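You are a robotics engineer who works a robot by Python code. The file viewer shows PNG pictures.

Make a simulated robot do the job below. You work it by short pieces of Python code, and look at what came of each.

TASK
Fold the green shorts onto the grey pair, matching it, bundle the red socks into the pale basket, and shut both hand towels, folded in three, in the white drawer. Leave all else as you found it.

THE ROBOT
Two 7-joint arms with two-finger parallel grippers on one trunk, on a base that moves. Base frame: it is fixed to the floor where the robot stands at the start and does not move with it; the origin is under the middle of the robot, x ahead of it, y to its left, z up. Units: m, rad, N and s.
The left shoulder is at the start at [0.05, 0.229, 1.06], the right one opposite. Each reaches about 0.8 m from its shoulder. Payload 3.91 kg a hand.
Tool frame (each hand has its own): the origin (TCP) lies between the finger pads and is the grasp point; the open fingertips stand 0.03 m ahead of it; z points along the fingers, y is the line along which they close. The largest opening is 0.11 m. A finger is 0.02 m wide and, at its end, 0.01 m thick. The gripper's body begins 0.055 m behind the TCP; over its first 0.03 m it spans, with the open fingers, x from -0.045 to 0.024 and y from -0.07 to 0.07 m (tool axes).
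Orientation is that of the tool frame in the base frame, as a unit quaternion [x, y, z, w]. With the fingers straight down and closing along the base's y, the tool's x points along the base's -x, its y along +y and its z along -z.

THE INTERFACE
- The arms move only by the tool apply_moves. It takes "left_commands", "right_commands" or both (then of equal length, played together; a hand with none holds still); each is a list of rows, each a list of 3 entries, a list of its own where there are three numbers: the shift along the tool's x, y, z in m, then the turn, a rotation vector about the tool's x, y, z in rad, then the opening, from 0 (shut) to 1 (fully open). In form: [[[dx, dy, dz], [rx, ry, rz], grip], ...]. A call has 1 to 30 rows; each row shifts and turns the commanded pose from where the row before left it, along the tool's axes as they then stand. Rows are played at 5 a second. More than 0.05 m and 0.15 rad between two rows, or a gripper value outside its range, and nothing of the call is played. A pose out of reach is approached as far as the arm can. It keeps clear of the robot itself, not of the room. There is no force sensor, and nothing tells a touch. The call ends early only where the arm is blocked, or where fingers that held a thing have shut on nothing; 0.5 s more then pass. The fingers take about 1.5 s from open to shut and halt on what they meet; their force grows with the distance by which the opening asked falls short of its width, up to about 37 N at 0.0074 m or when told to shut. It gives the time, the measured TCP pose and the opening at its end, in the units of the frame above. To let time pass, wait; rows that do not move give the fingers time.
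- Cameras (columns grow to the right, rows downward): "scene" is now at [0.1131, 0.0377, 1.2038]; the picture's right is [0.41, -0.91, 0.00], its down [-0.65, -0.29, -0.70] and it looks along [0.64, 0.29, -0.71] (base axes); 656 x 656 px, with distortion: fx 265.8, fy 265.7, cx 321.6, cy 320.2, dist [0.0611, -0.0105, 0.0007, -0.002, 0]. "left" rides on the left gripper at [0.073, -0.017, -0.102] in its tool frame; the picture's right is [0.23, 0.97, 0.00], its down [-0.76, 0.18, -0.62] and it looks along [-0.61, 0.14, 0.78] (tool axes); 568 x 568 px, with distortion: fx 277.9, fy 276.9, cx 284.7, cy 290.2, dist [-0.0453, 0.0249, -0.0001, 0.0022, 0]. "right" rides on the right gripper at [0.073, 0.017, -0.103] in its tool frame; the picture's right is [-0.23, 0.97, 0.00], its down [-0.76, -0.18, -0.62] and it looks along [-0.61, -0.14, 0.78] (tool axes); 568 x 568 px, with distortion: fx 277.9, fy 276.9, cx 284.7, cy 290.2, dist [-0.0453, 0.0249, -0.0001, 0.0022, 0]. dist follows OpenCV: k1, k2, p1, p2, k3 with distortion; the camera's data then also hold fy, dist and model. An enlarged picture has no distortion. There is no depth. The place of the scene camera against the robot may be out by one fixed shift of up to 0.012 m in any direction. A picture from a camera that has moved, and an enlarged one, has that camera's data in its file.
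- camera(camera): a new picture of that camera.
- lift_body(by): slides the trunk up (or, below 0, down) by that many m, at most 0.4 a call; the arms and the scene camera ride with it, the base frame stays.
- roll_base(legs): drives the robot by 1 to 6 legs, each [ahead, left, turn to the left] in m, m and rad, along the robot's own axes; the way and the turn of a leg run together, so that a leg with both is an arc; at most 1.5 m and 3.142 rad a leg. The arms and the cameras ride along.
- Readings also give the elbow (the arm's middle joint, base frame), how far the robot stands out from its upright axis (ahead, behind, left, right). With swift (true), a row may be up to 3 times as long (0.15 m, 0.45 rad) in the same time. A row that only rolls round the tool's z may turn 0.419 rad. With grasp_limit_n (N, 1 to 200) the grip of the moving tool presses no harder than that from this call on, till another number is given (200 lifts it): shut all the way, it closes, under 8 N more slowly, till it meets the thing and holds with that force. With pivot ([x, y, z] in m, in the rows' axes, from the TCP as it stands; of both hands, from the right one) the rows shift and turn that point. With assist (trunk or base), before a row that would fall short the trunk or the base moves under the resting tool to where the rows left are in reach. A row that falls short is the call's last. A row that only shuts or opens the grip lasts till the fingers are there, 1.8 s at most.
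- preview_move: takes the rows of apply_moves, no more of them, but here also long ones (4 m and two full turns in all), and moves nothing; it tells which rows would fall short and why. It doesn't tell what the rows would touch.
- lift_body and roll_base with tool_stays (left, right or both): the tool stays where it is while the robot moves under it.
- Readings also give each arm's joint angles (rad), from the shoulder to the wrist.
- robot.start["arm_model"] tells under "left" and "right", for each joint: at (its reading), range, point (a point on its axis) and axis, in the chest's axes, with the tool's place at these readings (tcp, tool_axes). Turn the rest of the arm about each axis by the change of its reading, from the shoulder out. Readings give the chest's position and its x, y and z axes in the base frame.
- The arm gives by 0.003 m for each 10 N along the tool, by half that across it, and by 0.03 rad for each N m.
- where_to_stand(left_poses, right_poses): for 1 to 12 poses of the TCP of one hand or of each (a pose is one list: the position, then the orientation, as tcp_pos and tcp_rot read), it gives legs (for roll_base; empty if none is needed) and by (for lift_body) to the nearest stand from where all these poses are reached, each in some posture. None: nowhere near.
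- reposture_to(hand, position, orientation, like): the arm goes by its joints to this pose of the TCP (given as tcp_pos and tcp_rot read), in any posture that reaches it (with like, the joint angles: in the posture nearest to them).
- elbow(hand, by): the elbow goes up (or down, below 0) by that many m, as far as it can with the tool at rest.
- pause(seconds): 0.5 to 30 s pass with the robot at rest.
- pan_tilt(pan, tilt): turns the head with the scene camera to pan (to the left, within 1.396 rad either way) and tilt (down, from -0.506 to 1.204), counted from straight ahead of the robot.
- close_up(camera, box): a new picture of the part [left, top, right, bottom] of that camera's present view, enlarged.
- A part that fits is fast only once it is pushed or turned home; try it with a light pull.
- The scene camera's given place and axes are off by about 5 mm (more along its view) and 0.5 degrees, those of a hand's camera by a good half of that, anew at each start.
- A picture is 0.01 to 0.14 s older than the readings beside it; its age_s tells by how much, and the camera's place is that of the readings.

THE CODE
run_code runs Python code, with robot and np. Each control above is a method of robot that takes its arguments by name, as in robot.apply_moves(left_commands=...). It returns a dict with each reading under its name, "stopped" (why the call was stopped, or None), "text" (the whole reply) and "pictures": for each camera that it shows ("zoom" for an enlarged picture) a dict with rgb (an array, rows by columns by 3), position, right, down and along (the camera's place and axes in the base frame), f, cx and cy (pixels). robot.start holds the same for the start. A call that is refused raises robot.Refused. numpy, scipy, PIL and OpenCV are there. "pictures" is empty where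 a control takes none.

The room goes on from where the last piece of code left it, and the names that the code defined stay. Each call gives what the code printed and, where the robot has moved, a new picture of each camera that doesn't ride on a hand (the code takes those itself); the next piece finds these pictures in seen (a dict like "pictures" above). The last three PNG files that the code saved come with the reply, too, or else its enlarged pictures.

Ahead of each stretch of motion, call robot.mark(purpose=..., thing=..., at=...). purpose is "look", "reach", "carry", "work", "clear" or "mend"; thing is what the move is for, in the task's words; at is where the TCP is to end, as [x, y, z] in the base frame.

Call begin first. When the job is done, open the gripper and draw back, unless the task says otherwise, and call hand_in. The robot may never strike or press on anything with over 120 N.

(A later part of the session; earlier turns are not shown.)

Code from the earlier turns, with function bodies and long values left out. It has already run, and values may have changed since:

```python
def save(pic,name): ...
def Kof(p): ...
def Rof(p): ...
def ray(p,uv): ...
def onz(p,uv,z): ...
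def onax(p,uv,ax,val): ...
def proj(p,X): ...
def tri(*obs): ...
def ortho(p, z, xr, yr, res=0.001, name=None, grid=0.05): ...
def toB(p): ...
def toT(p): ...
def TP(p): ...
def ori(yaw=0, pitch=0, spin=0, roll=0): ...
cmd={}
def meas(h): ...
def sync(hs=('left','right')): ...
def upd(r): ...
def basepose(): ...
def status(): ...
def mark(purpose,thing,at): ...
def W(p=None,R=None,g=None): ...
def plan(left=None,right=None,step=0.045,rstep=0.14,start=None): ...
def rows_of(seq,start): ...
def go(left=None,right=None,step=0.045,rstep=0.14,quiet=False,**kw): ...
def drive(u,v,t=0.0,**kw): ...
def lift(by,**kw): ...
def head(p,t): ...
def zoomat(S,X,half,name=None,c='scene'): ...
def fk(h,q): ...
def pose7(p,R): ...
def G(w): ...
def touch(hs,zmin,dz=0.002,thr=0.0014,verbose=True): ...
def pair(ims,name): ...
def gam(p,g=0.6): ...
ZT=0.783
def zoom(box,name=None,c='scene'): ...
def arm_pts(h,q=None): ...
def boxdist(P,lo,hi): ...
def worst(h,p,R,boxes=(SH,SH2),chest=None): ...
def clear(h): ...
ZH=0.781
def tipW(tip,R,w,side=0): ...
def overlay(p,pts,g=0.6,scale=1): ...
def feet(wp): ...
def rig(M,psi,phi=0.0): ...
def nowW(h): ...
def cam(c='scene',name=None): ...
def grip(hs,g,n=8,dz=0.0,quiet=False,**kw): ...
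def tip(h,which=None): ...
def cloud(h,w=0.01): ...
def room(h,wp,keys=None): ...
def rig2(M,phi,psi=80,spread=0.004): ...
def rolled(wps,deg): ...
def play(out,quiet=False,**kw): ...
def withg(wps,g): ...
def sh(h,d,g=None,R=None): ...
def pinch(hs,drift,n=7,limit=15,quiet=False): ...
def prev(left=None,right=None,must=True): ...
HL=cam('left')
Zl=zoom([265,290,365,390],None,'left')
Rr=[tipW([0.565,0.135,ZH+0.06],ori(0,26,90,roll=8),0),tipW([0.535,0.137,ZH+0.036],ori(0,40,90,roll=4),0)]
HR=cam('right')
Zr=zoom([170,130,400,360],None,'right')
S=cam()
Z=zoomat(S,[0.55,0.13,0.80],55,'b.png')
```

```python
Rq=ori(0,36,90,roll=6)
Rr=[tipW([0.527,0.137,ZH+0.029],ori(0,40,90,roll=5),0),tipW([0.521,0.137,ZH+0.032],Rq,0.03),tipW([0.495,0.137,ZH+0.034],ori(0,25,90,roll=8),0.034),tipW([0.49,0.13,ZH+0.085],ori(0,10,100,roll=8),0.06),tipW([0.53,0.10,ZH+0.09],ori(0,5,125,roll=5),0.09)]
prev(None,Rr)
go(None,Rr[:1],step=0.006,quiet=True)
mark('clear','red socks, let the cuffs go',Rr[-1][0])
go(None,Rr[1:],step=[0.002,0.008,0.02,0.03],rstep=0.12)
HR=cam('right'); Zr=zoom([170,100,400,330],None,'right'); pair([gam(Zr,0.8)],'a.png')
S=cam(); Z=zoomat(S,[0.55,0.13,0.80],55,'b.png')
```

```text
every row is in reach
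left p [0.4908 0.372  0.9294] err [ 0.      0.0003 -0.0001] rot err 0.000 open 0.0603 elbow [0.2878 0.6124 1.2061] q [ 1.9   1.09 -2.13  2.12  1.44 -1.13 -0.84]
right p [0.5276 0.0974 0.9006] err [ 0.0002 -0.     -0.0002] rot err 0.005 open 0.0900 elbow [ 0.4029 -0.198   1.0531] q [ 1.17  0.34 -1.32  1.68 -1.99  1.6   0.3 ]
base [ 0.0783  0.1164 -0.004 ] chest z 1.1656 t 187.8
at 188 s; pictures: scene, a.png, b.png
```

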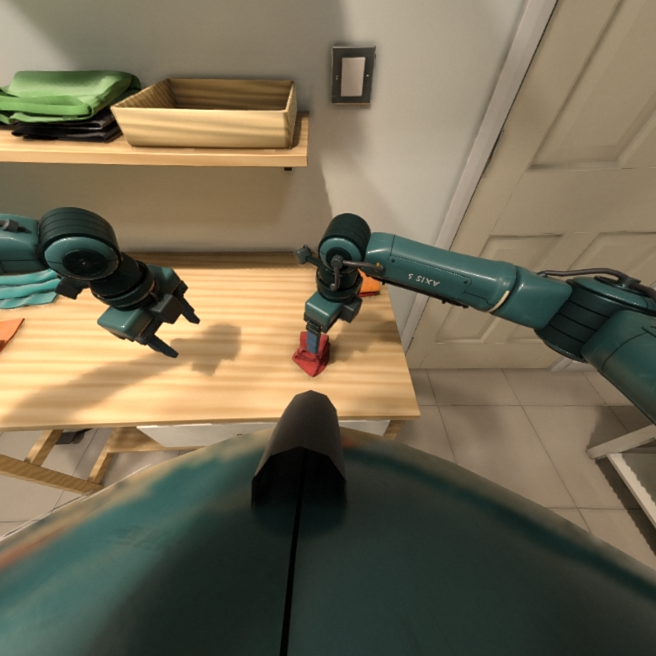

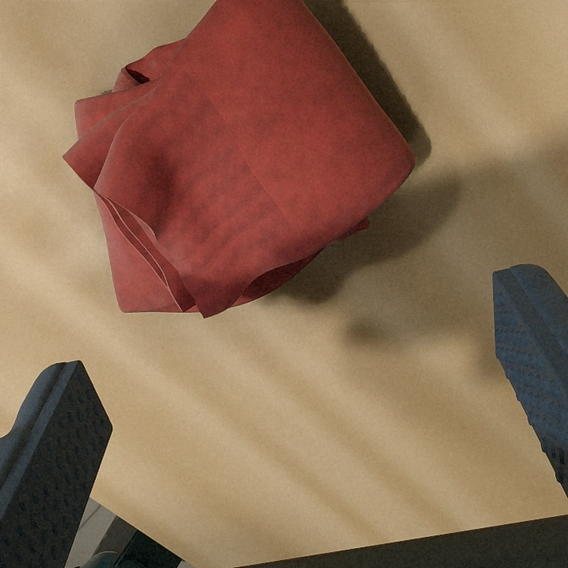

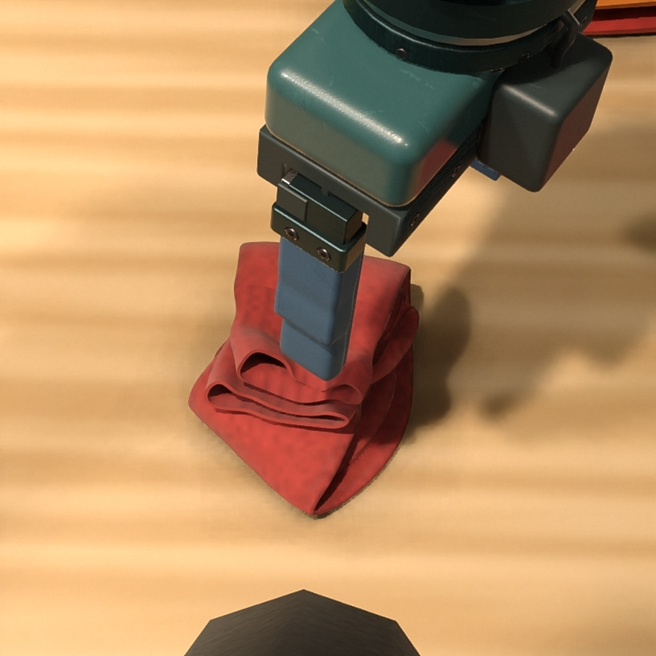

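```python
for n,uv,z in [('nl',(190,402),0.79),('tip',(320,517),0.785),('r',(412,400),0.785),('fl',(240,245),0.805),('fr',(410,266),0.805)]: print(n,onz(Z,uv,z))
Rb=ori(-5,28,180)
PB=np.array([0.545,0.136+0.005,ZH+0.0055])
L=[W([0.50,0.26,0.90],ori(-5,22,150),G(0.09)),tipW(PB+[0,0,0.05],Rb,0.104)]
Rr=[W([0.50,-0.06,0.93],ori(0,5,110),G(0.07)),W([0.47,-0.14,0.95],ori(0,5,95),G(0.065))]
prev(L,Rr)
mark('reach','red socks, the bundle',PB+[-0.014,0,0.027])
go(L,Rr,step=0.035)
HL=cam('left'); pair([overlay(HL,feet(tipW(PB,Rb,0.104)))],'a.png')
```

```text
nl [0.5255 0.1831 0.79  ]
tip [0.4796 0.1341 0.785 ]
r [0.5289 0.0998 0.785 ]
fl [0.5887 0.1662 0.805 ]
fr [0.5775 0.0996 0.805 ]
every row is in reach
left p [0.5303 0.142  0.863 ] err [-0.0007 -0.0002  0.    ] rot err 0.001 open 0.1044 elbow [0.4355 0.4003 1.196 ] q [ 1.71  0.24 -2.17  1.89  0.96 -1.05 -1.3 ]
right p [ 0.4701 -0.1392  0.9494] err [ 0.0001  0.0008 -0.0006] rot err 0.007 open 0.0645 elbow [ 0.2744 -0.3795  1.113 ] q [ 1.2   1.09 -1.23  2.14 -1.78  1.62 -0.49]
base [ 0.0783  0.1163 -0.004 ] chest z 1.1639 t 190.7
at 191 s; pictures: scene, a.png
```

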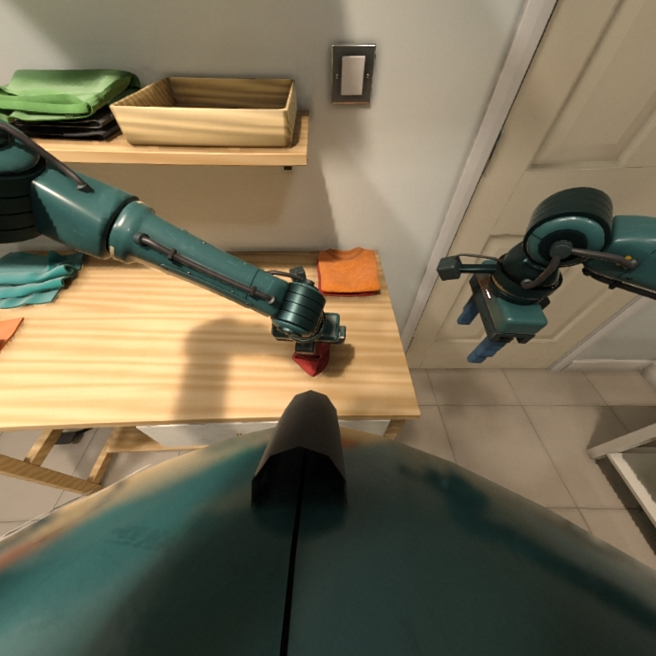

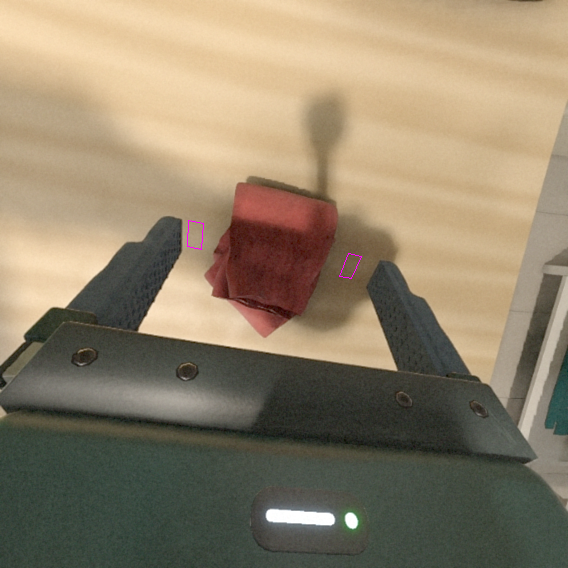

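```python
PB=PB+[0.002,0,0]
go([tipW(PB+[0,0,0.015],Rb,0.102),tipW(PB+[0,0,0.0015],Rb,0.10)],step=0.018)
mark('work','red socks, grip the bundle',cmd['left'][0])
pinch(['left'],{'left':[0,-0.0,0.0]},n=1,limit=6)
go([sh('left',[-0.005,0,0.06])],step=0.015)
HL=cam('left'); pair([gam(HL,0.8)],'a.png')
S=cam(); Z=zoomat(S,[0.54,0.14,0.83],55,'b.png')
```

```text
left p [0.5327 0.1421 0.8146] err [-0.0003 -0.0001  0.0001] rot err 0.003 open 0.1014 elbow [0.439  0.3918 1.1607] q [ 1.6   0.21 -2.22  1.8   0.86 -1.01 -1.26]
right p [ 0.4701 -0.1391  0.9494] err [ 0.0001  0.0009 -0.0006] rot err 0.005 open 0.0645 elbow [ 0.2744 -0.3795  1.113 ] q [ 1.2   1.1  -1.23  2.14 -1.78  1.62 -0.5 ]
base [ 0.0783  0.1164 -0.004 ] chest z 1.1639 t 191.7
left p [0.5323 0.1424 0.8148] err [-0.0007  0.0001  0.0003] rot err 0.004 open 0.0201 elbow [0.439  0.3918 1.1607] q [ 1.6   0.21 -2.22  1.8   0.85 -1.01 -1.26]
right p [ 0.4701 -0.1391  0.9494] err [ 0.0001  0.0009 -0.0006] rot err 0.005 open 0.0645 elbow [ 0.2744 -0.3795  1.113 ] q [ 1.2   1.1  -1.23  2.14 -1.78  1.62 -0.5 ]
base [ 0.0783  0.1164 -0.004 ] chest z 1.1639 t 197.5
left p [0.5271 0.142  0.8741] err [-0.0009 -0.0003 -0.0004] rot err 0.004 open 0.0159 elbow [0.4346 0.4025 1.2051] q [ 1.73  0.24 -2.16  1.91  0.97 -1.06 -1.3 ]
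right p [ 0.4702 -0.1392  0.949 ] err [ 0.0002  0.0008 -0.001 ] rot err 0.005 open 0.0645 elbow [ 0.2745 -0.3795  1.115 ] q [ 1.2   1.1  -1.24  2.14 -1.79  1.61 -0.5 ]
base [ 0.0782  0.1163 -0.004 ] chest z 1.167 t 199.1
at 200 s; pictures: scene, a.png, b.png
```

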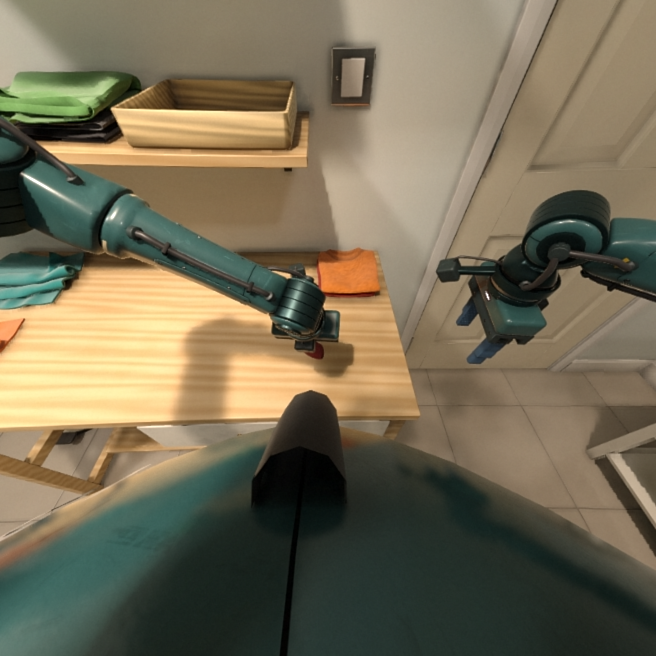

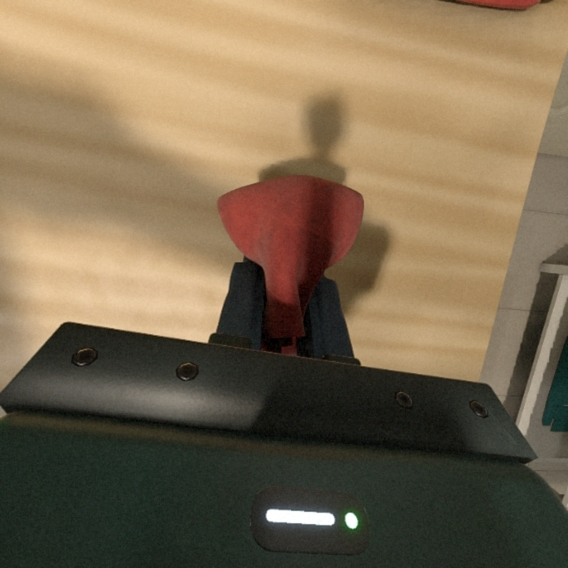

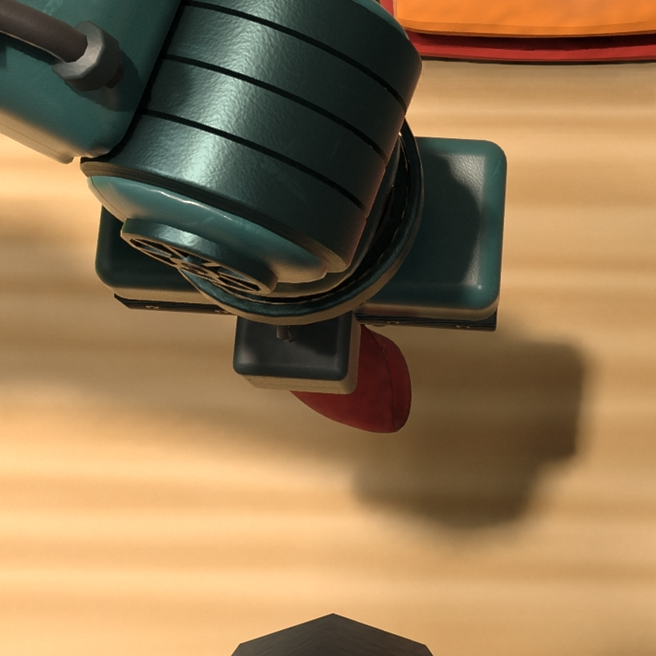

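```python
print([onz(S,uv,1.197) for uv in [(111,106),(282,114),(297,81),(160,78)]])
mark('carry','red socks into the pale basket',[0.765,0.295,1.195])
lift(0.11)
Rb2=ori(0,32,180)
L=[tipW([0.57,0.24,1.14],ori(-3,34,180),0),tipW([0.61,0.29,1.255],ori(0,38,180),0),tipW([0.72,0.295,1.255],ori(0,36,180),0),tipW([0.785,0.295,1.225],Rb2,0)]
for w in L+[tipW([0.79,0.295,1.17],Rb2,0)]: print(room('left',w,['shelf','upper','wall','basket']),worst('left',*w[:2]))
prev(L+[tipW([0.79,0.295,1.17],Rb2,0)])
go(L,step=0.035)
head(0.2,0.55)
HL=cam('left'); pair([gam(HL,0.8)],'a.png')
S=cam(); Z=zoomat(S,[0.78,0.30,1.2],80,'b.png')
```

```text
[array([0.6856, 0.4106, 1.197 ]), array([0.6672, 0.1706, 1.197 ]), array([0.914, 0.161, 1.197]), array([0.9116, 0.4258, 1.197 ])]
{} (np.float64(0.334), [0.238, 0.219])
{} (np.float64(0.379), [0.297, 0.132])
{'upper': 0.054, 'basket': 0.049} (np.float64(0.488), [0.251, 0.063])
{'basket': 0.02} (np.float64(0.556), [0.219, 0.07])
{'shelf': 0.015, 'basket': 0.0} (np.float64(0.55), [0.164, 0.11])
every row is in reach
left p [0.7688 0.295  1.2514] err [-0.0003 -0.      0.001 ] rot err 0.005 open 0.0159 elbow [0.4054 0.4387 1.3911] q [ 2.    0.37 -1.95  0.99  1.7  -1.15 -2.52]
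right p [ 0.4701 -0.1391  1.0594] err [-0.0004  0.0001  0.0006] rot err 0.003 open 0.0645 elbow [ 0.2742 -0.3795  1.2252] q [ 1.21  1.1  -1.24  2.14 -1.78  1.61 -0.5 ]
base [ 0.0783  0.1163 -0.004 ] chest z 1.2758 t 205.9
at 207 s; pictures: scene, a.png, b.png
```

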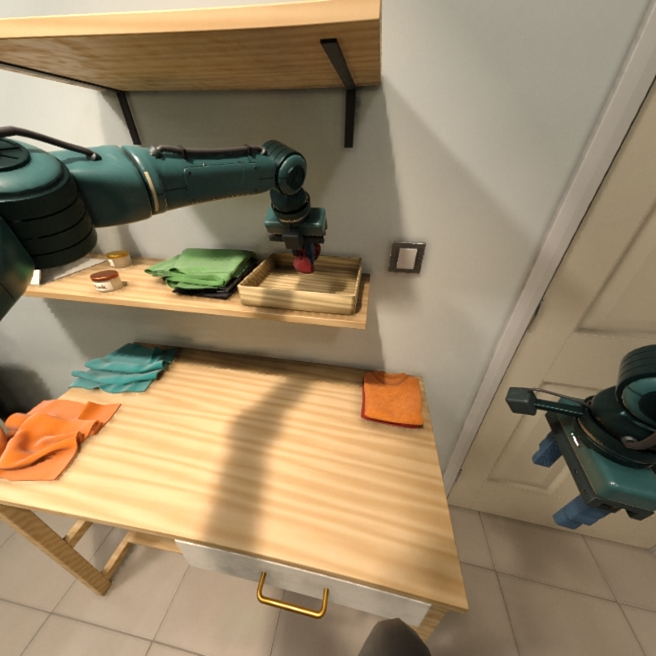

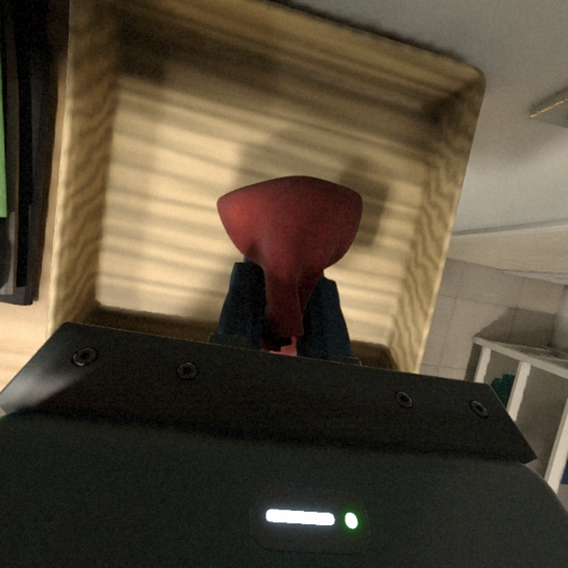

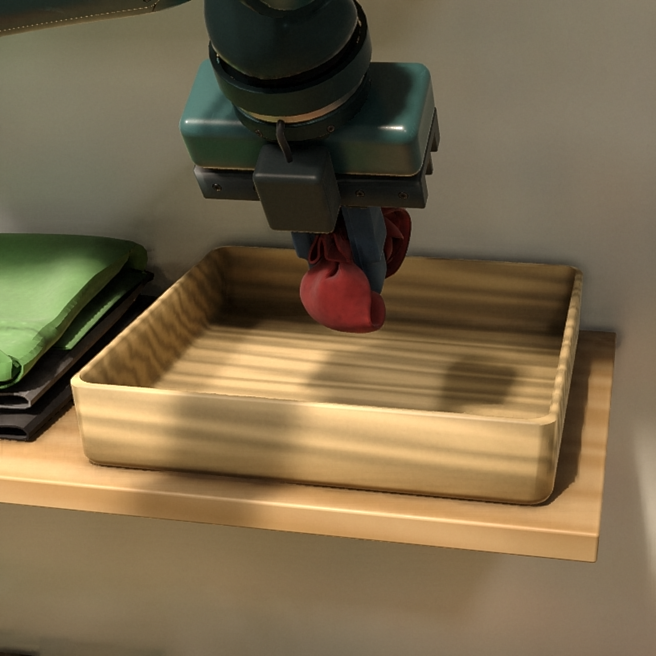

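```python
Rb3=ori(0,28,180)
L=[tipW([0.797,0.295,1.162],Rb3,0)]
prev(L); go(L,step=0.016)
mark('clear','red socks, let go in the basket',[0.55,0.36,1.25])
L=[tipW([0.797,0.295,1.165],Rb3,0.05),tipW([0.795,0.295,1.175],Rb3,0.088),tipW([0.765,0.297,1.245],ori(0,34,180),0.088),tipW([0.62,0.33,1.255],ori(0,36,170),0.08)]
prev(L); go(L,step=[0.001,0.0035,0.022,0.04])
HL=cam('left'); pair([gam(HL,0.8)],'a.png')
S=cam(); Z=zoomat(S,[0.78,0.30,1.17],50,'b.png')
```

```text
every row is in reach
left p [0.7826 0.2956 1.189 ] err [-0.0003  0.0006  0.0005] rot err 0.003 open 0.0159 elbow [0.4213 0.4256 1.3549] q [ 1.86  0.33 -1.93  0.88  1.69 -1.13 -2.57]
right p [ 0.4702 -0.1392  1.0593] err [-0.0003  0.      0.0005] rot err 0.003 open 0.0645 elbow [ 0.2742 -0.3795  1.2252] q [ 1.21  1.1  -1.24  2.14 -1.78  1.61 -0.5 ]
base [ 0.0783  0.1164 -0.004 ] chest z 1.2758 t 208.2
every row is in reach
left p [0.6022 0.33   1.2808] err [-0.0001 -0.      0.0015] rot err 0.006 open 0.0807 elbow [0.2997 0.5612 1.4238] q [ 2.34  0.83 -2.02  1.88  1.55 -1.23 -1.93]
right p [ 0.4703 -0.1394  1.0592] err [-0.0002 -0.0002  0.0004] rot err 0.003 open 0.0645 elbow [ 0.2742 -0.3795  1.2252] q [ 1.21  1.1  -1.24  2.14 -1.78  1.61 -0.5 ]
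base [ 0.0783  0.1163 -0.004 ] chest z 1.2751 t 211.7
at 212 s; pictures: scene, a.png, b.png
```

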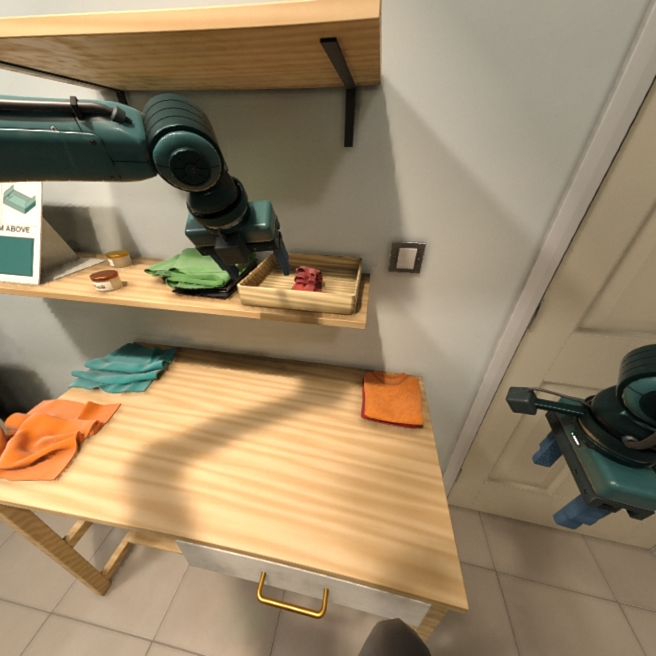

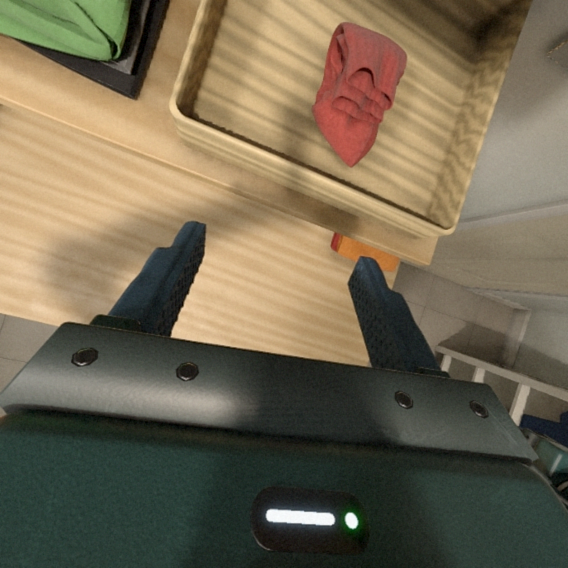

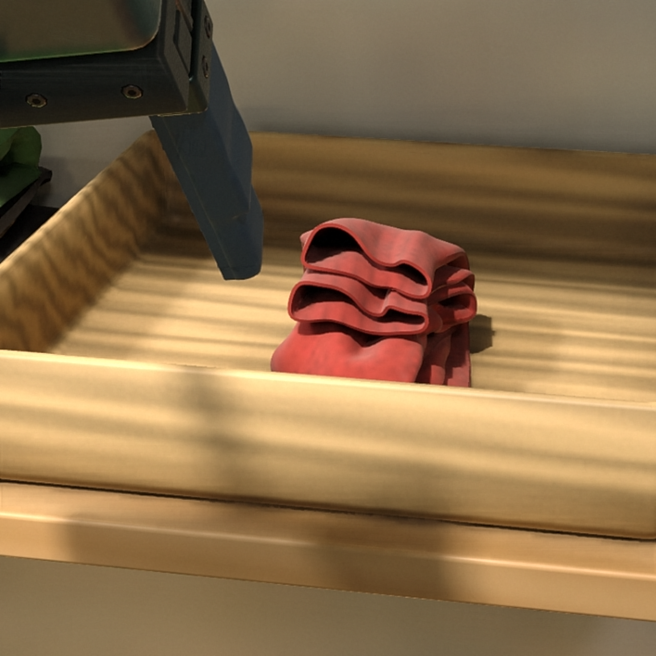

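```python
print('bundle',onz(HL,(352,166),1.153),onz(HL,(368,28),1.175))
L=[W([0.52,0.37,1.20],ori(0,20,135),G(0.07)),W([0.47,0.40,1.06],ori(0,3,90),G(0.06))]
prev(L); mark('reach','orange hand towel',[0.44,1.05,0.95])
go(L,step=0.04)
drive(0.04,0.90,0.0)
head(0.0,0.85)
status()
S=cam(); Z=zoomat(S,[0.60,0.93,0.785],105,'b.png')
ortho(Z,ZT+0.004,(0.36,0.96),(0.72,1.16),res=0.0007,name='a.png',grid=0.05)
```

```text
bundle [0.7386 0.2753 1.153 ] [0.84   0.3092 1.175 ]
every row is in reach
left p [0.4697 0.3998 1.0613] err [-0.0003 -0.0002  0.0013] rot err 0.004 open 0.0591 elbow [0.2691 0.6209 1.325 ] q [ 2.    1.14 -2.15  2.12  1.58 -1.29 -0.63]
right p [ 0.47   -0.139   1.0593] err [-0.0005  0.0001  0.0005] rot err 0.003 open 0.0645 elbow [ 0.2742 -0.3795  1.2252] q [ 1.21  1.1  -1.24  2.14 -1.78  1.61 -0.5 ]
base [ 0.0783  0.1164 -0.004 ] chest z 1.2754 t 214.4
left p [0.4511 1.1716 1.0616] err [-0.0004  0.0003  0.0001] rot err 0.000 open 0.0591 elbow [0.2546 1.3965 1.3251] q [ 2.    1.15 -2.15  2.12  1.58 -1.29 -0.63]
right p [0.4422 0.6325 1.0596] err [-0.0004  0.0003  0.0003] rot err 0.000 open 0.0645 elbow [0.2426 0.3953 1.2249] q [ 1.21  1.1  -1.24  2.14 -1.78  1.61 -0.5 ]
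base [ 0.0534  0.8953 -0.032 ] chest z 1.2754 t 222.8
at 223 s; pictures: scene, b.png, a.png
```

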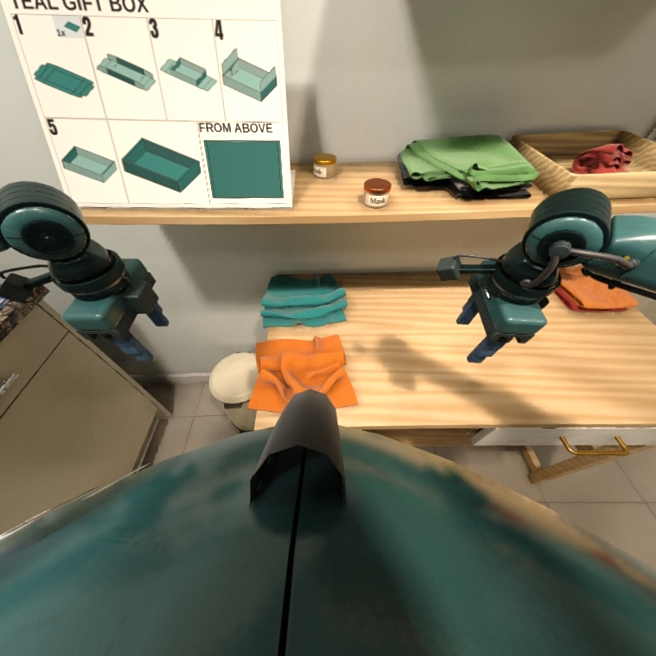

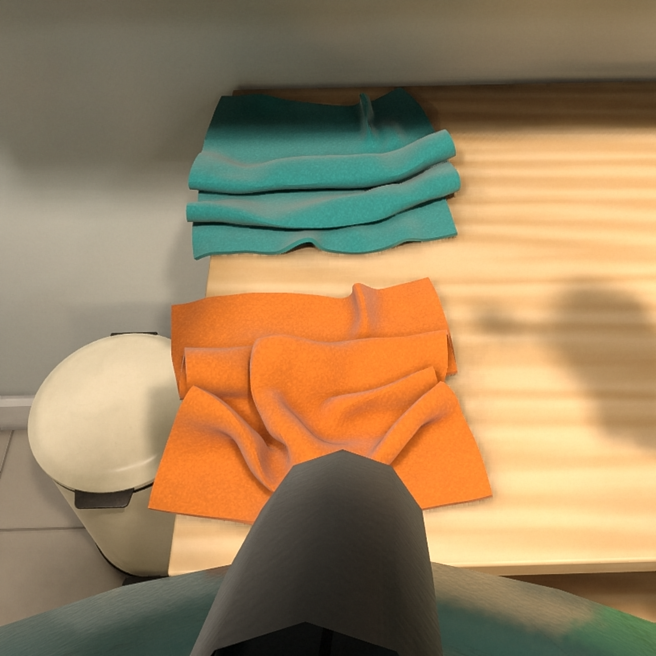

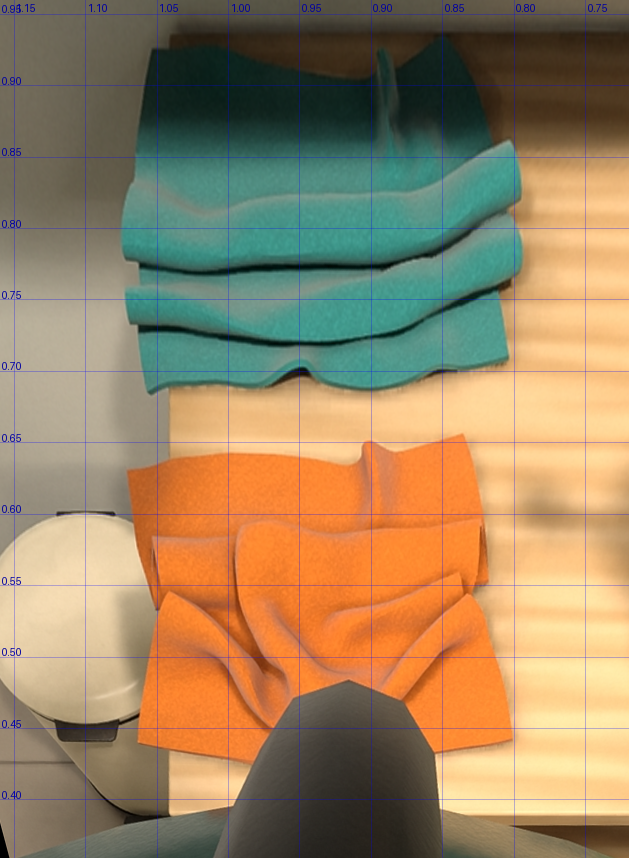

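```python
RL=ori(-4,3,90); RR=ori(4,3,90)
PL=np.array([0.449,1.028+0.006,ZH+0.002]); PR=np.array([0.452,0.823-0.002,ZH+0.002])
L=[tipW(PL+[0,0,0.04],RL,0.05)]; Rr=[tipW(PR+[0,0,0.04],RR,0.05)]
prev(L,Rr)
mark('reach','orange hand towel, near corners',PR+[0,0,0.03])
go(L,Rr,step=0.04)
HL=cam('left'); HR=cam('right')
pair([overlay(HL,feet(tipW(PL,RL,0.05)),0.8),overlay(HR,feet(tipW(PR,RR,0.05)),0.8)],'a.png')
```

```text
every row is in reach
left p [0.4469 1.0343 0.8524] err [-0.0006  0.0002 -0.0006] rot err 0.006 open 0.0501 elbow [0.3849 1.2658 1.2281] q [ 1.44  0.55 -2.21  1.81  1.17 -0.91 -0.16]
right p [0.4499 0.821  0.8527] err [-0.0005  0.0001 -0.0003] rot err 0.002 open 0.0507 elbow [0.3284 0.5482 1.1041] q [ 0.93  0.44 -1.53  1.66 -2.22  1.38 -0.39]
base [ 0.0534  0.8953 -0.032 ] chest z 1.2755 t 224.6
at 225 s; pictures: scene, a.png
```

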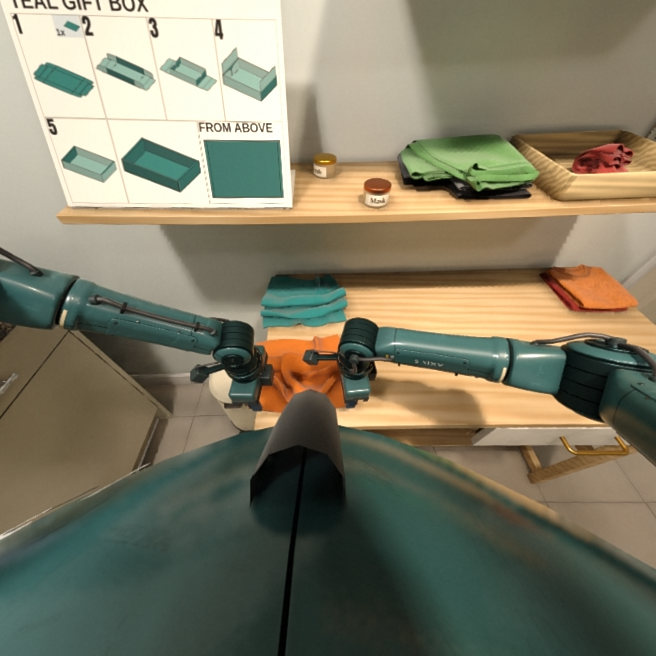

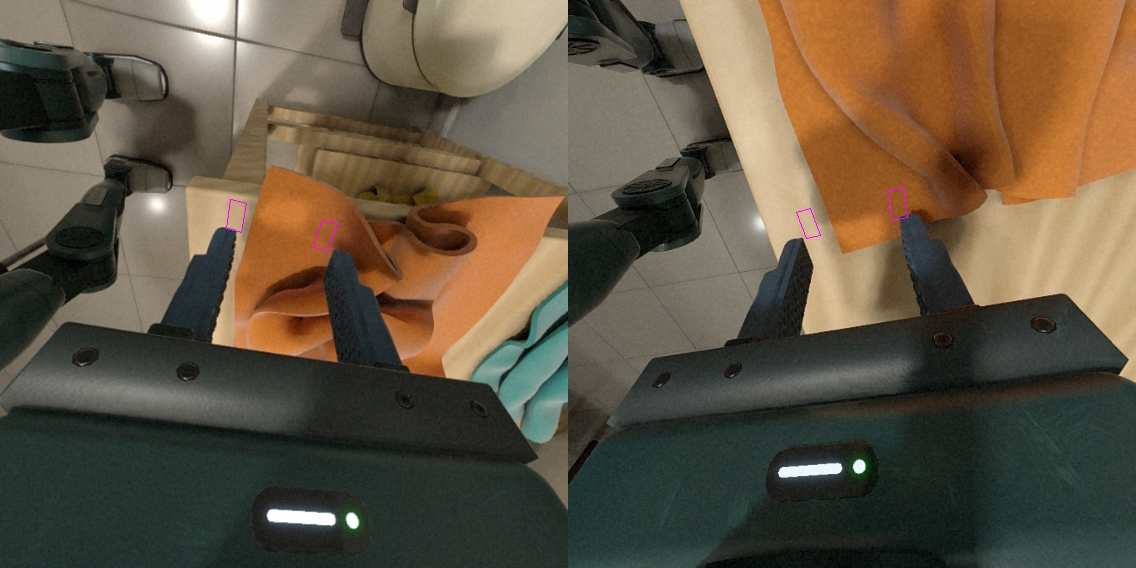

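```python
PL=PL+[0,0.006,0]
d=np.array([0,0,0.003])
go([tipW(PL+[0,0,0.018],RL,0.05),tipW(PL+d,RL,0.05)],[tipW(PR+[0,0,0.018],RR,0.05),tipW(PR+d,RR,0.05)],step=0.012,quiet=True)
touch(['left','right'],0.805,dz=0.003,thr=0.0006)
mark('work','orange hand towel, pinch the corners',cmd['right'][0])
pinch(['left','right'],{'left':[0.009,0,0],'right':[0.009,0,0]},n=7,limit=15)
TL=tip('left'); TR=tip('right'); print(TL,TR)
def both(u,vc,h,pitch,half,g=0.0,yaw=0):
    return (tipW([u,vc+half,ZH+h],ori(-yaw,pitch,90),g),tipW([u,vc-half,ZH+h],ori(yaw,pitch,90),g))
def run(path,**kw):
    L=[p[0] for p in path]; Rr=[p[1] for p in path]; prev(L,Rr); return go(L,Rr,**kw)
HALF=(TL[1]-TR[1])/2+0.002; VC=(TL[1]+TR[1])/2
mark('carry','orange hand towel, lift it to hang',[0.48,0.80,1.28])
run([both(0.462,VC,0.05,3,HALF-0.001,yaw=2)],step=0.016)
HL=cam('left'); HR=cam('right'); pair([gam(HL,0.8),gam(HR,0.8)],'a.png')
```

```text
left 0.8130 0.0008 | right 0.8130 0.0000 | 
right 0.8100 0.0015 | 
left p [0.4573 1.0406 0.8143] err [0.0008 0.0005 0.0013] rot err 0.007 open 0.0156 elbow [0.3786 1.2633 1.1951] q [ 1.31  0.55 -2.16  1.67  1.13 -0.88 -0.24]
right p [0.4601 0.8215 0.8125] err [0.0007 0.0007 0.0025] rot err 0.007 open 0.0123 elbow [0.3257 0.5613 1.0901] q [ 0.89  0.39 -1.55  1.52 -2.26  1.28 -0.44]
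base [ 0.0535  0.8953 -0.032 ] chest z 1.276 t 228.9
[0.4591 1.0405 0.7844] [0.4618 0.8218 0.7825]
every row is in reach
left p [0.4606 1.0423 0.8604] err [ 0.0002  0.0007 -0.0006] rot err 0.004 open 0.0051 elbow [0.3766 1.2783 1.221 ] q [ 1.4   0.6  -2.12  1.78  1.19 -0.97 -0.22]
right p [0.4604 0.8211 0.8615] err [-0.      0.0004  0.0005] rot err 0.002 open 0.0048 elbow [0.3326 0.5497 1.1081] q [ 0.95  0.43 -1.51  1.65 -2.2   1.4  -0.38]
base [ 0.0534  0.8953 -0.032 ] chest z 1.276 t 230.4
at 231 s; pictures: scene, a.png
```

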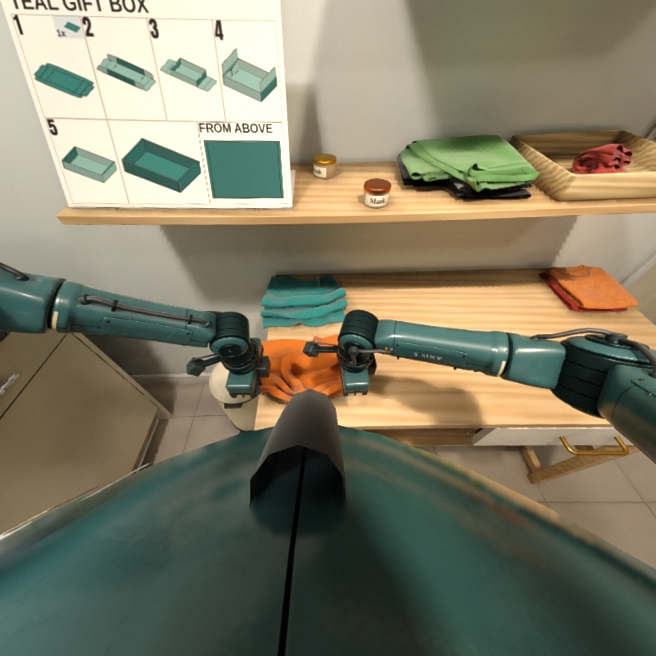

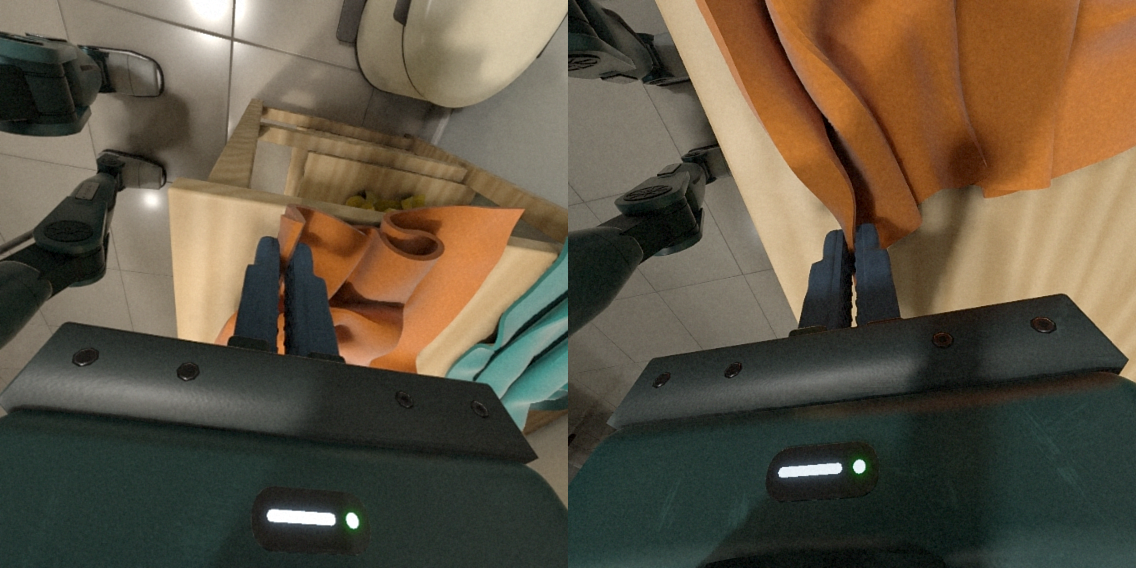

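```python
HALF=0.1135
run([both(0.48,VC-0.005,0.2,10,HALF),both(0.50,VC-0.02,0.47,30,HALF)],step=0.03)
S=cam(); Z=zoom([170,150,470,450],'b.png')
HL=cam('left'); HR=cam('right'); pair([gam(HL,0.8),gam(HR,0.8)],'a.png')
```

```text
every row is in reach
left p [0.4846 1.0242 1.2761] err [-0.0004 -0.0005 -0.0009] rot err 0.004 open 0.0051 elbow [0.3123 1.3137 1.419 ] q [ 2.22  0.74 -1.7   2.1   1.62 -1.5  -0.19]
right p [0.4853 0.7976 1.2767] err [ 0.0003 -0.     -0.0003] rot err 0.003 open 0.0048 elbow [0.3552 0.511  1.3602] q [ 1.87  0.56 -1.32  2.01 -1.69  1.76 -0.18]
base [ 0.0534  0.8953 -0.032 ] chest z 1.2754 t 234.4
at 235 s; pictures: scene, b.png, a.png
```

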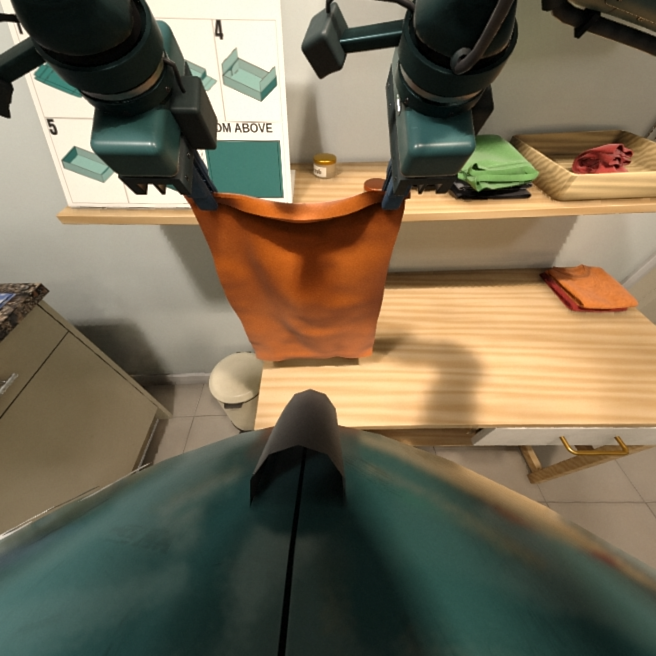

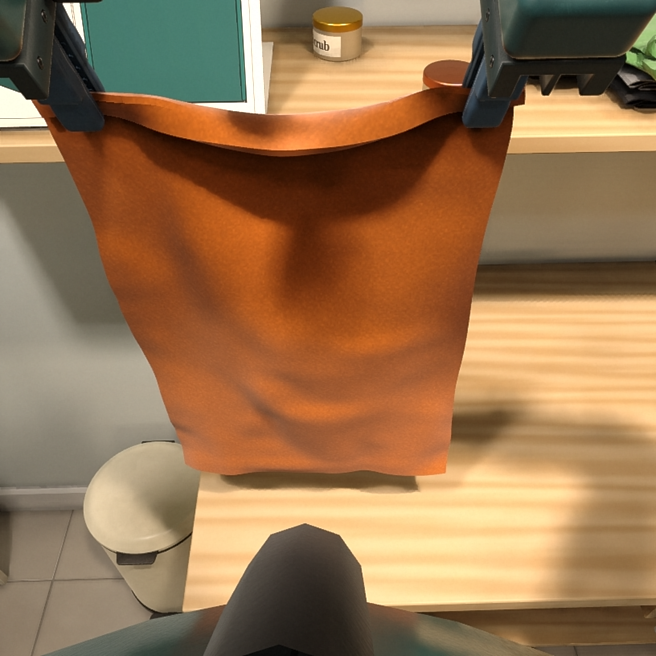

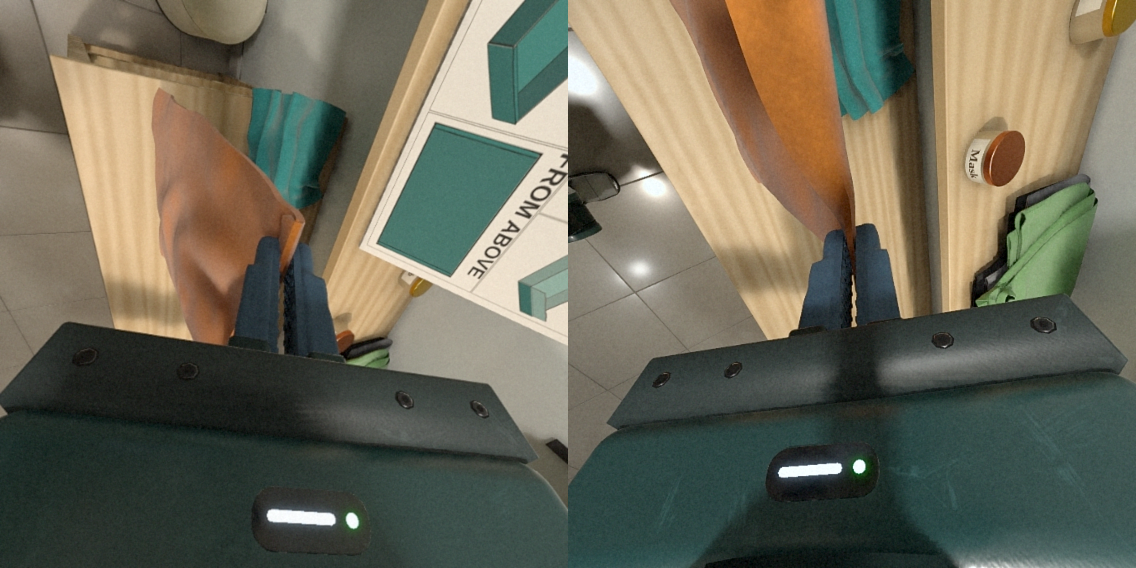

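```python
print(tri((Z,(187,467)),(HL,(160,88))))
for u in (0.50,0.52): print(onax(Z,(187,467),0,u),onax(Z,(446,472),0,u),onax(Z,(320,473),0,u))
print(tip('left'),tip('right'))
Zl=zoom([230,170,350,290],None,'left'); Zr=zoom([230,170,350,290],None,'right'); pair([gam(Zl,0.8),gam(Zr,0.8)],'a.png')
print(onax(Z,(33,100),0,0.485),onax(Z,(524,92),0,0.49))
```

```text
(array([0.5211, 1.0481, 0.8451]), [0.0061, 0.0061])
[0.5    1.0331 0.8853] [0.5    0.7647 0.8631] [0.5    0.8977 0.8674]
[0.52   1.0414 0.8538] [0.52   0.7567 0.8302] [0.52   0.8978 0.8348]
[0.4997 1.0242 1.2502] [0.5003 0.7976 1.2507]
[0.485  1.0422 1.2647] [0.49   0.7835 1.2634]
at 238 s; pictures: a.png
```

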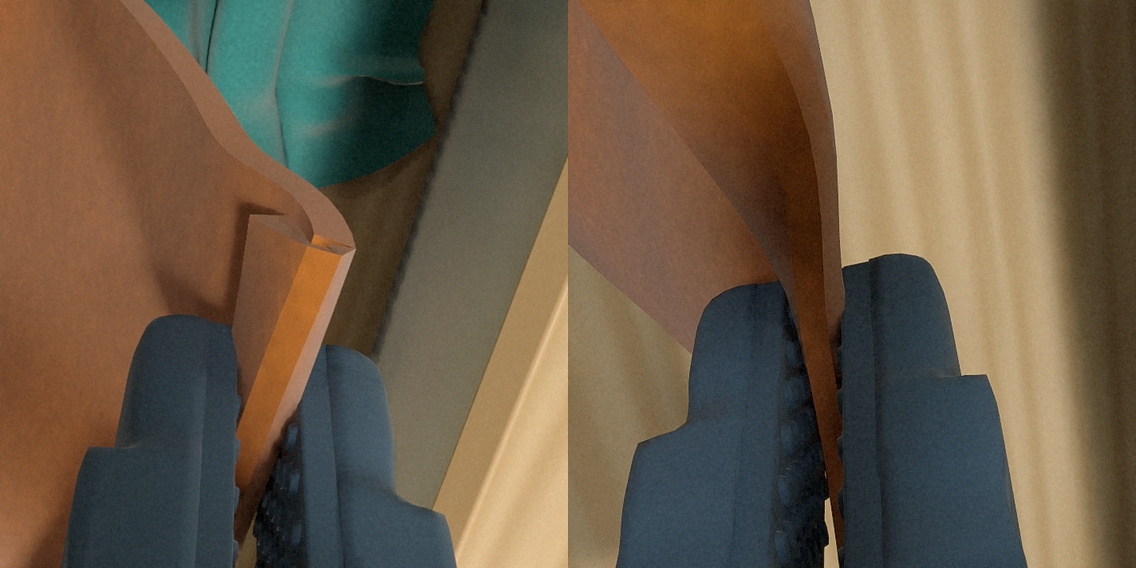

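```python
mark('carry','orange hand towel to the free table',[0.70,0.19,0.93])
drive(0.06,0.30,0.0)
status()
HALF=0.1155; VC=0.305
path=[both(0.415,VC,0.435,22,HALF),both(0.452,VC,0.385,28,HALF),both(0.525,VC,0.318,40,HALF),both(0.62,VC,0.22,50,HALF)]
for p in path: print(room('left',p[0]),room('right',p[1]))
run(path[:1],step=0.02,quiet=True)
mark('work','orange hand towel, lay it flat',path[-1][1][0])
run(path[1:],step=0.018)
S=cam(); Z=zoomat(S,[0.54,0.30,0.83],140,'b.png')
```

```text
left p [0.4875 0.4309 1.2759] err [0. 0. 0.] rot err 0.000 open 0.0051 elbow [0.3087 0.7161 1.419 ] q [ 2.22  0.74 -1.7   2.1   1.62 -1.5  -0.19]
right p [0.4928 0.2042 1.2767] err [0. 0. 0.] rot err 0.000 open 0.0048 elbow [ 0.3685 -0.0861  1.36  ] q [ 1.87  0.56 -1.32  2.01 -1.69  1.76 -0.18]
base [ 0.0627  0.2954 -0.004 ] chest z 1.2754 t 243.4
{} {}
{} {}
{} {}
{} {}
every row is in reach
every row is in reach
left p [0.5974 0.4198 1.0205] err [ 0.0004 -0.0007  0.0002] rot err 0.002 open 0.0051 elbow [0.3829 0.6761 1.283 ] q [ 1.64  0.58 -2.1   1.94  0.46 -1.13  0.27]
right p [0.5968 0.1888 1.0194] err [-0.0002 -0.0007 -0.0009] rot err 0.005 open 0.0048 elbow [ 0.3772 -0.0878  1.232 ] q [ 1.43  0.57 -1.84  1.9  -2.72  1.24  0.1 ]
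base [ 0.0628  0.2953 -0.004 ] chest z 1.2752 t 249.5
at 250 s; pictures: scene, b.png
```

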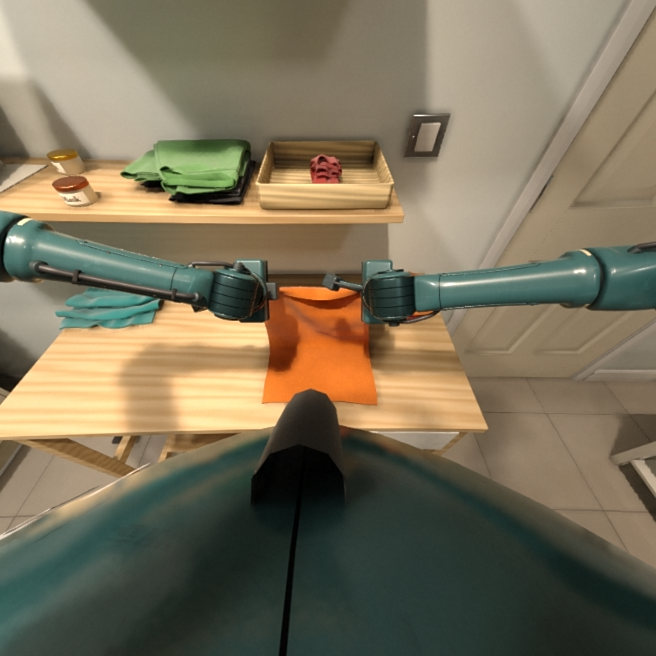

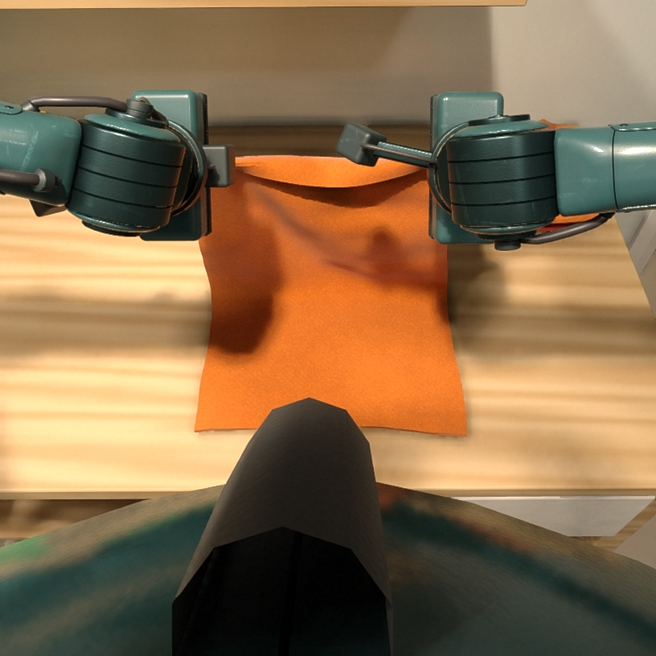

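```python
print(onz(Z,(195,431),ZT+0.003),onz(Z,(467,436),ZT+0.003),'edge',onz(Z,(100,490),ZT),onz(Z,(560,489),ZT))
HL=cam('left'); HR=cam('right')
Zl=zoom([210,150,370,310],None,'left'); Zr=zoom([210,150,370,310],None,'right'); pair([gam(Zl,0.8),gam(Zr,0.8)],'a.png'); pair([gam(HL,0.8),gam(HR,0.8)],'b.png')
```

```text
[0.4542 0.4366 0.786 ] [0.4468 0.1603 0.786 ] edge [0.3968 0.5204 0.783 ] [0.3944 0.0778 0.783 ]
at 251 s; pictures: a.png, b.png
```

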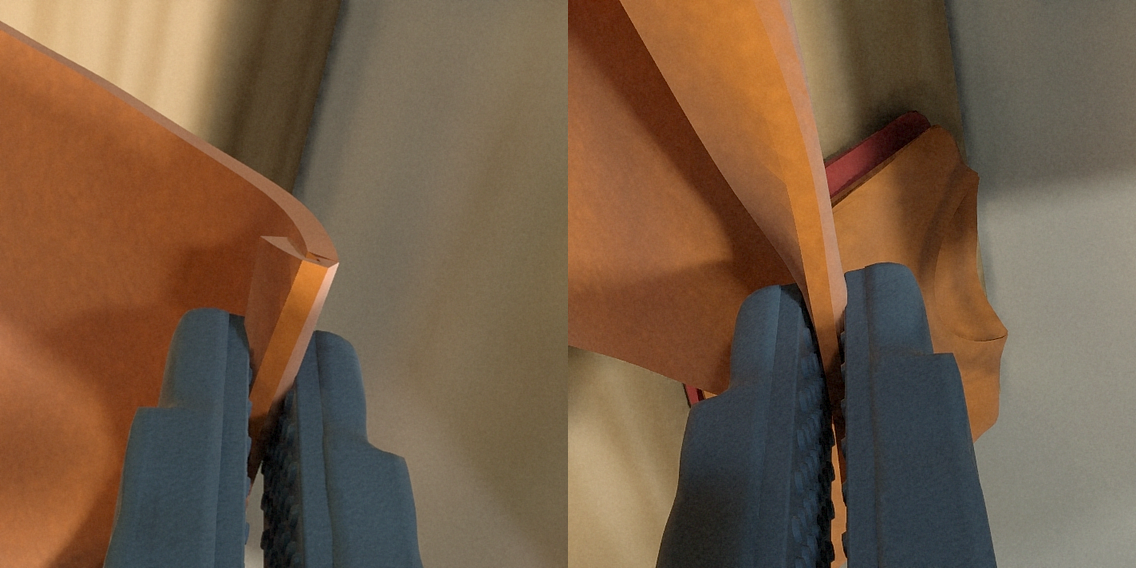

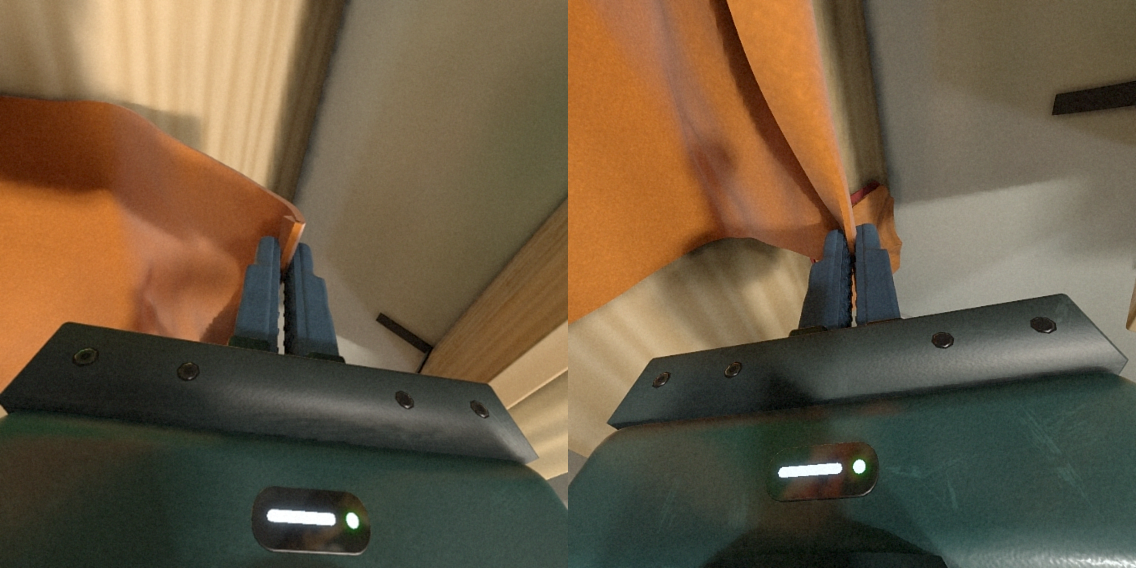

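```python
def run(path,step=0.045,rstep=0.14,**kw):
    L=[p[0] for p in path]; Rr=[p[1] for p in path]
    out=plan(L,Rr,step,rstep); n=len(out['left']); k=int(np.ceil(n/30))
    idx=sorted(set(list(range(k-1,n,k))+[n-1]))[-30:]
    r=robot.preview_move(**{h+'_commands':rows_of([out[h][i] for i in idx],cmd[h]) for h in out})
    if 'every row is in reach' not in r['text']: print(r['text']); raise RuntimeError('not in reach')
    return play(out,**kw)
VC=0.303
path=[both(0.69,VC,0.16,50,HALF),both(0.742,VC,0.112,48,HALF),both(0.738,VC,0.095,46,HALF),both(0.69,VC,0.072,44,HALF),both(0.652,VC,0.04,42,HALF)]
for p in path: print(room('left',p[0]),room('right',p[1]),worst('left',*p[0][:2]))
mark('work','orange hand towel, fold the far third over',path[-1][1][0])
run(path,step=[0.018,0.016,0.01,0.015,0.013])
S=cam(); Z=zoomat(S,[0.60,0.30,0.79],100,'b.png')
HL=cam('left'); HR=cam('right'); pair([gam(HL,0.8),gam(HR,0.8)],'a.png')
```

```text
{'shelf': 0.059} {'shelf': 0.059} (np.float64(0.463), [0.106, 0.232])
{} {} (np.float64(0.531), [0.073, 0.272])
{} {} (np.float64(0.538), [0.078, 0.281])
{} {} (np.float64(0.51), [0.118, 0.278])
{} {} (np.float64(0.499), [0.151, 0.29])
left p [0.6318 0.4178 0.843 ] err [-0.0001 -0.0007 -0.0003] rot err 0.004 open 0.0051 elbow [0.3941 0.6161 1.181 ] q [ 1.28  0.37 -2.14  1.36  0.38 -0.81  0.29]
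right p [0.6313 0.1876 0.8429] err [-0.0006  0.0001 -0.0004] rot err 0.006 open 0.0048 elbow [ 0.3767 -0.0314  1.1469] q [ 1.14  0.37 -1.91  1.32 -2.78  0.87  0.09]
base [ 0.0628  0.2953 -0.004 ] chest z 1.276 t 255.5
at 255 s; pictures: scene, b.png, a.png
```

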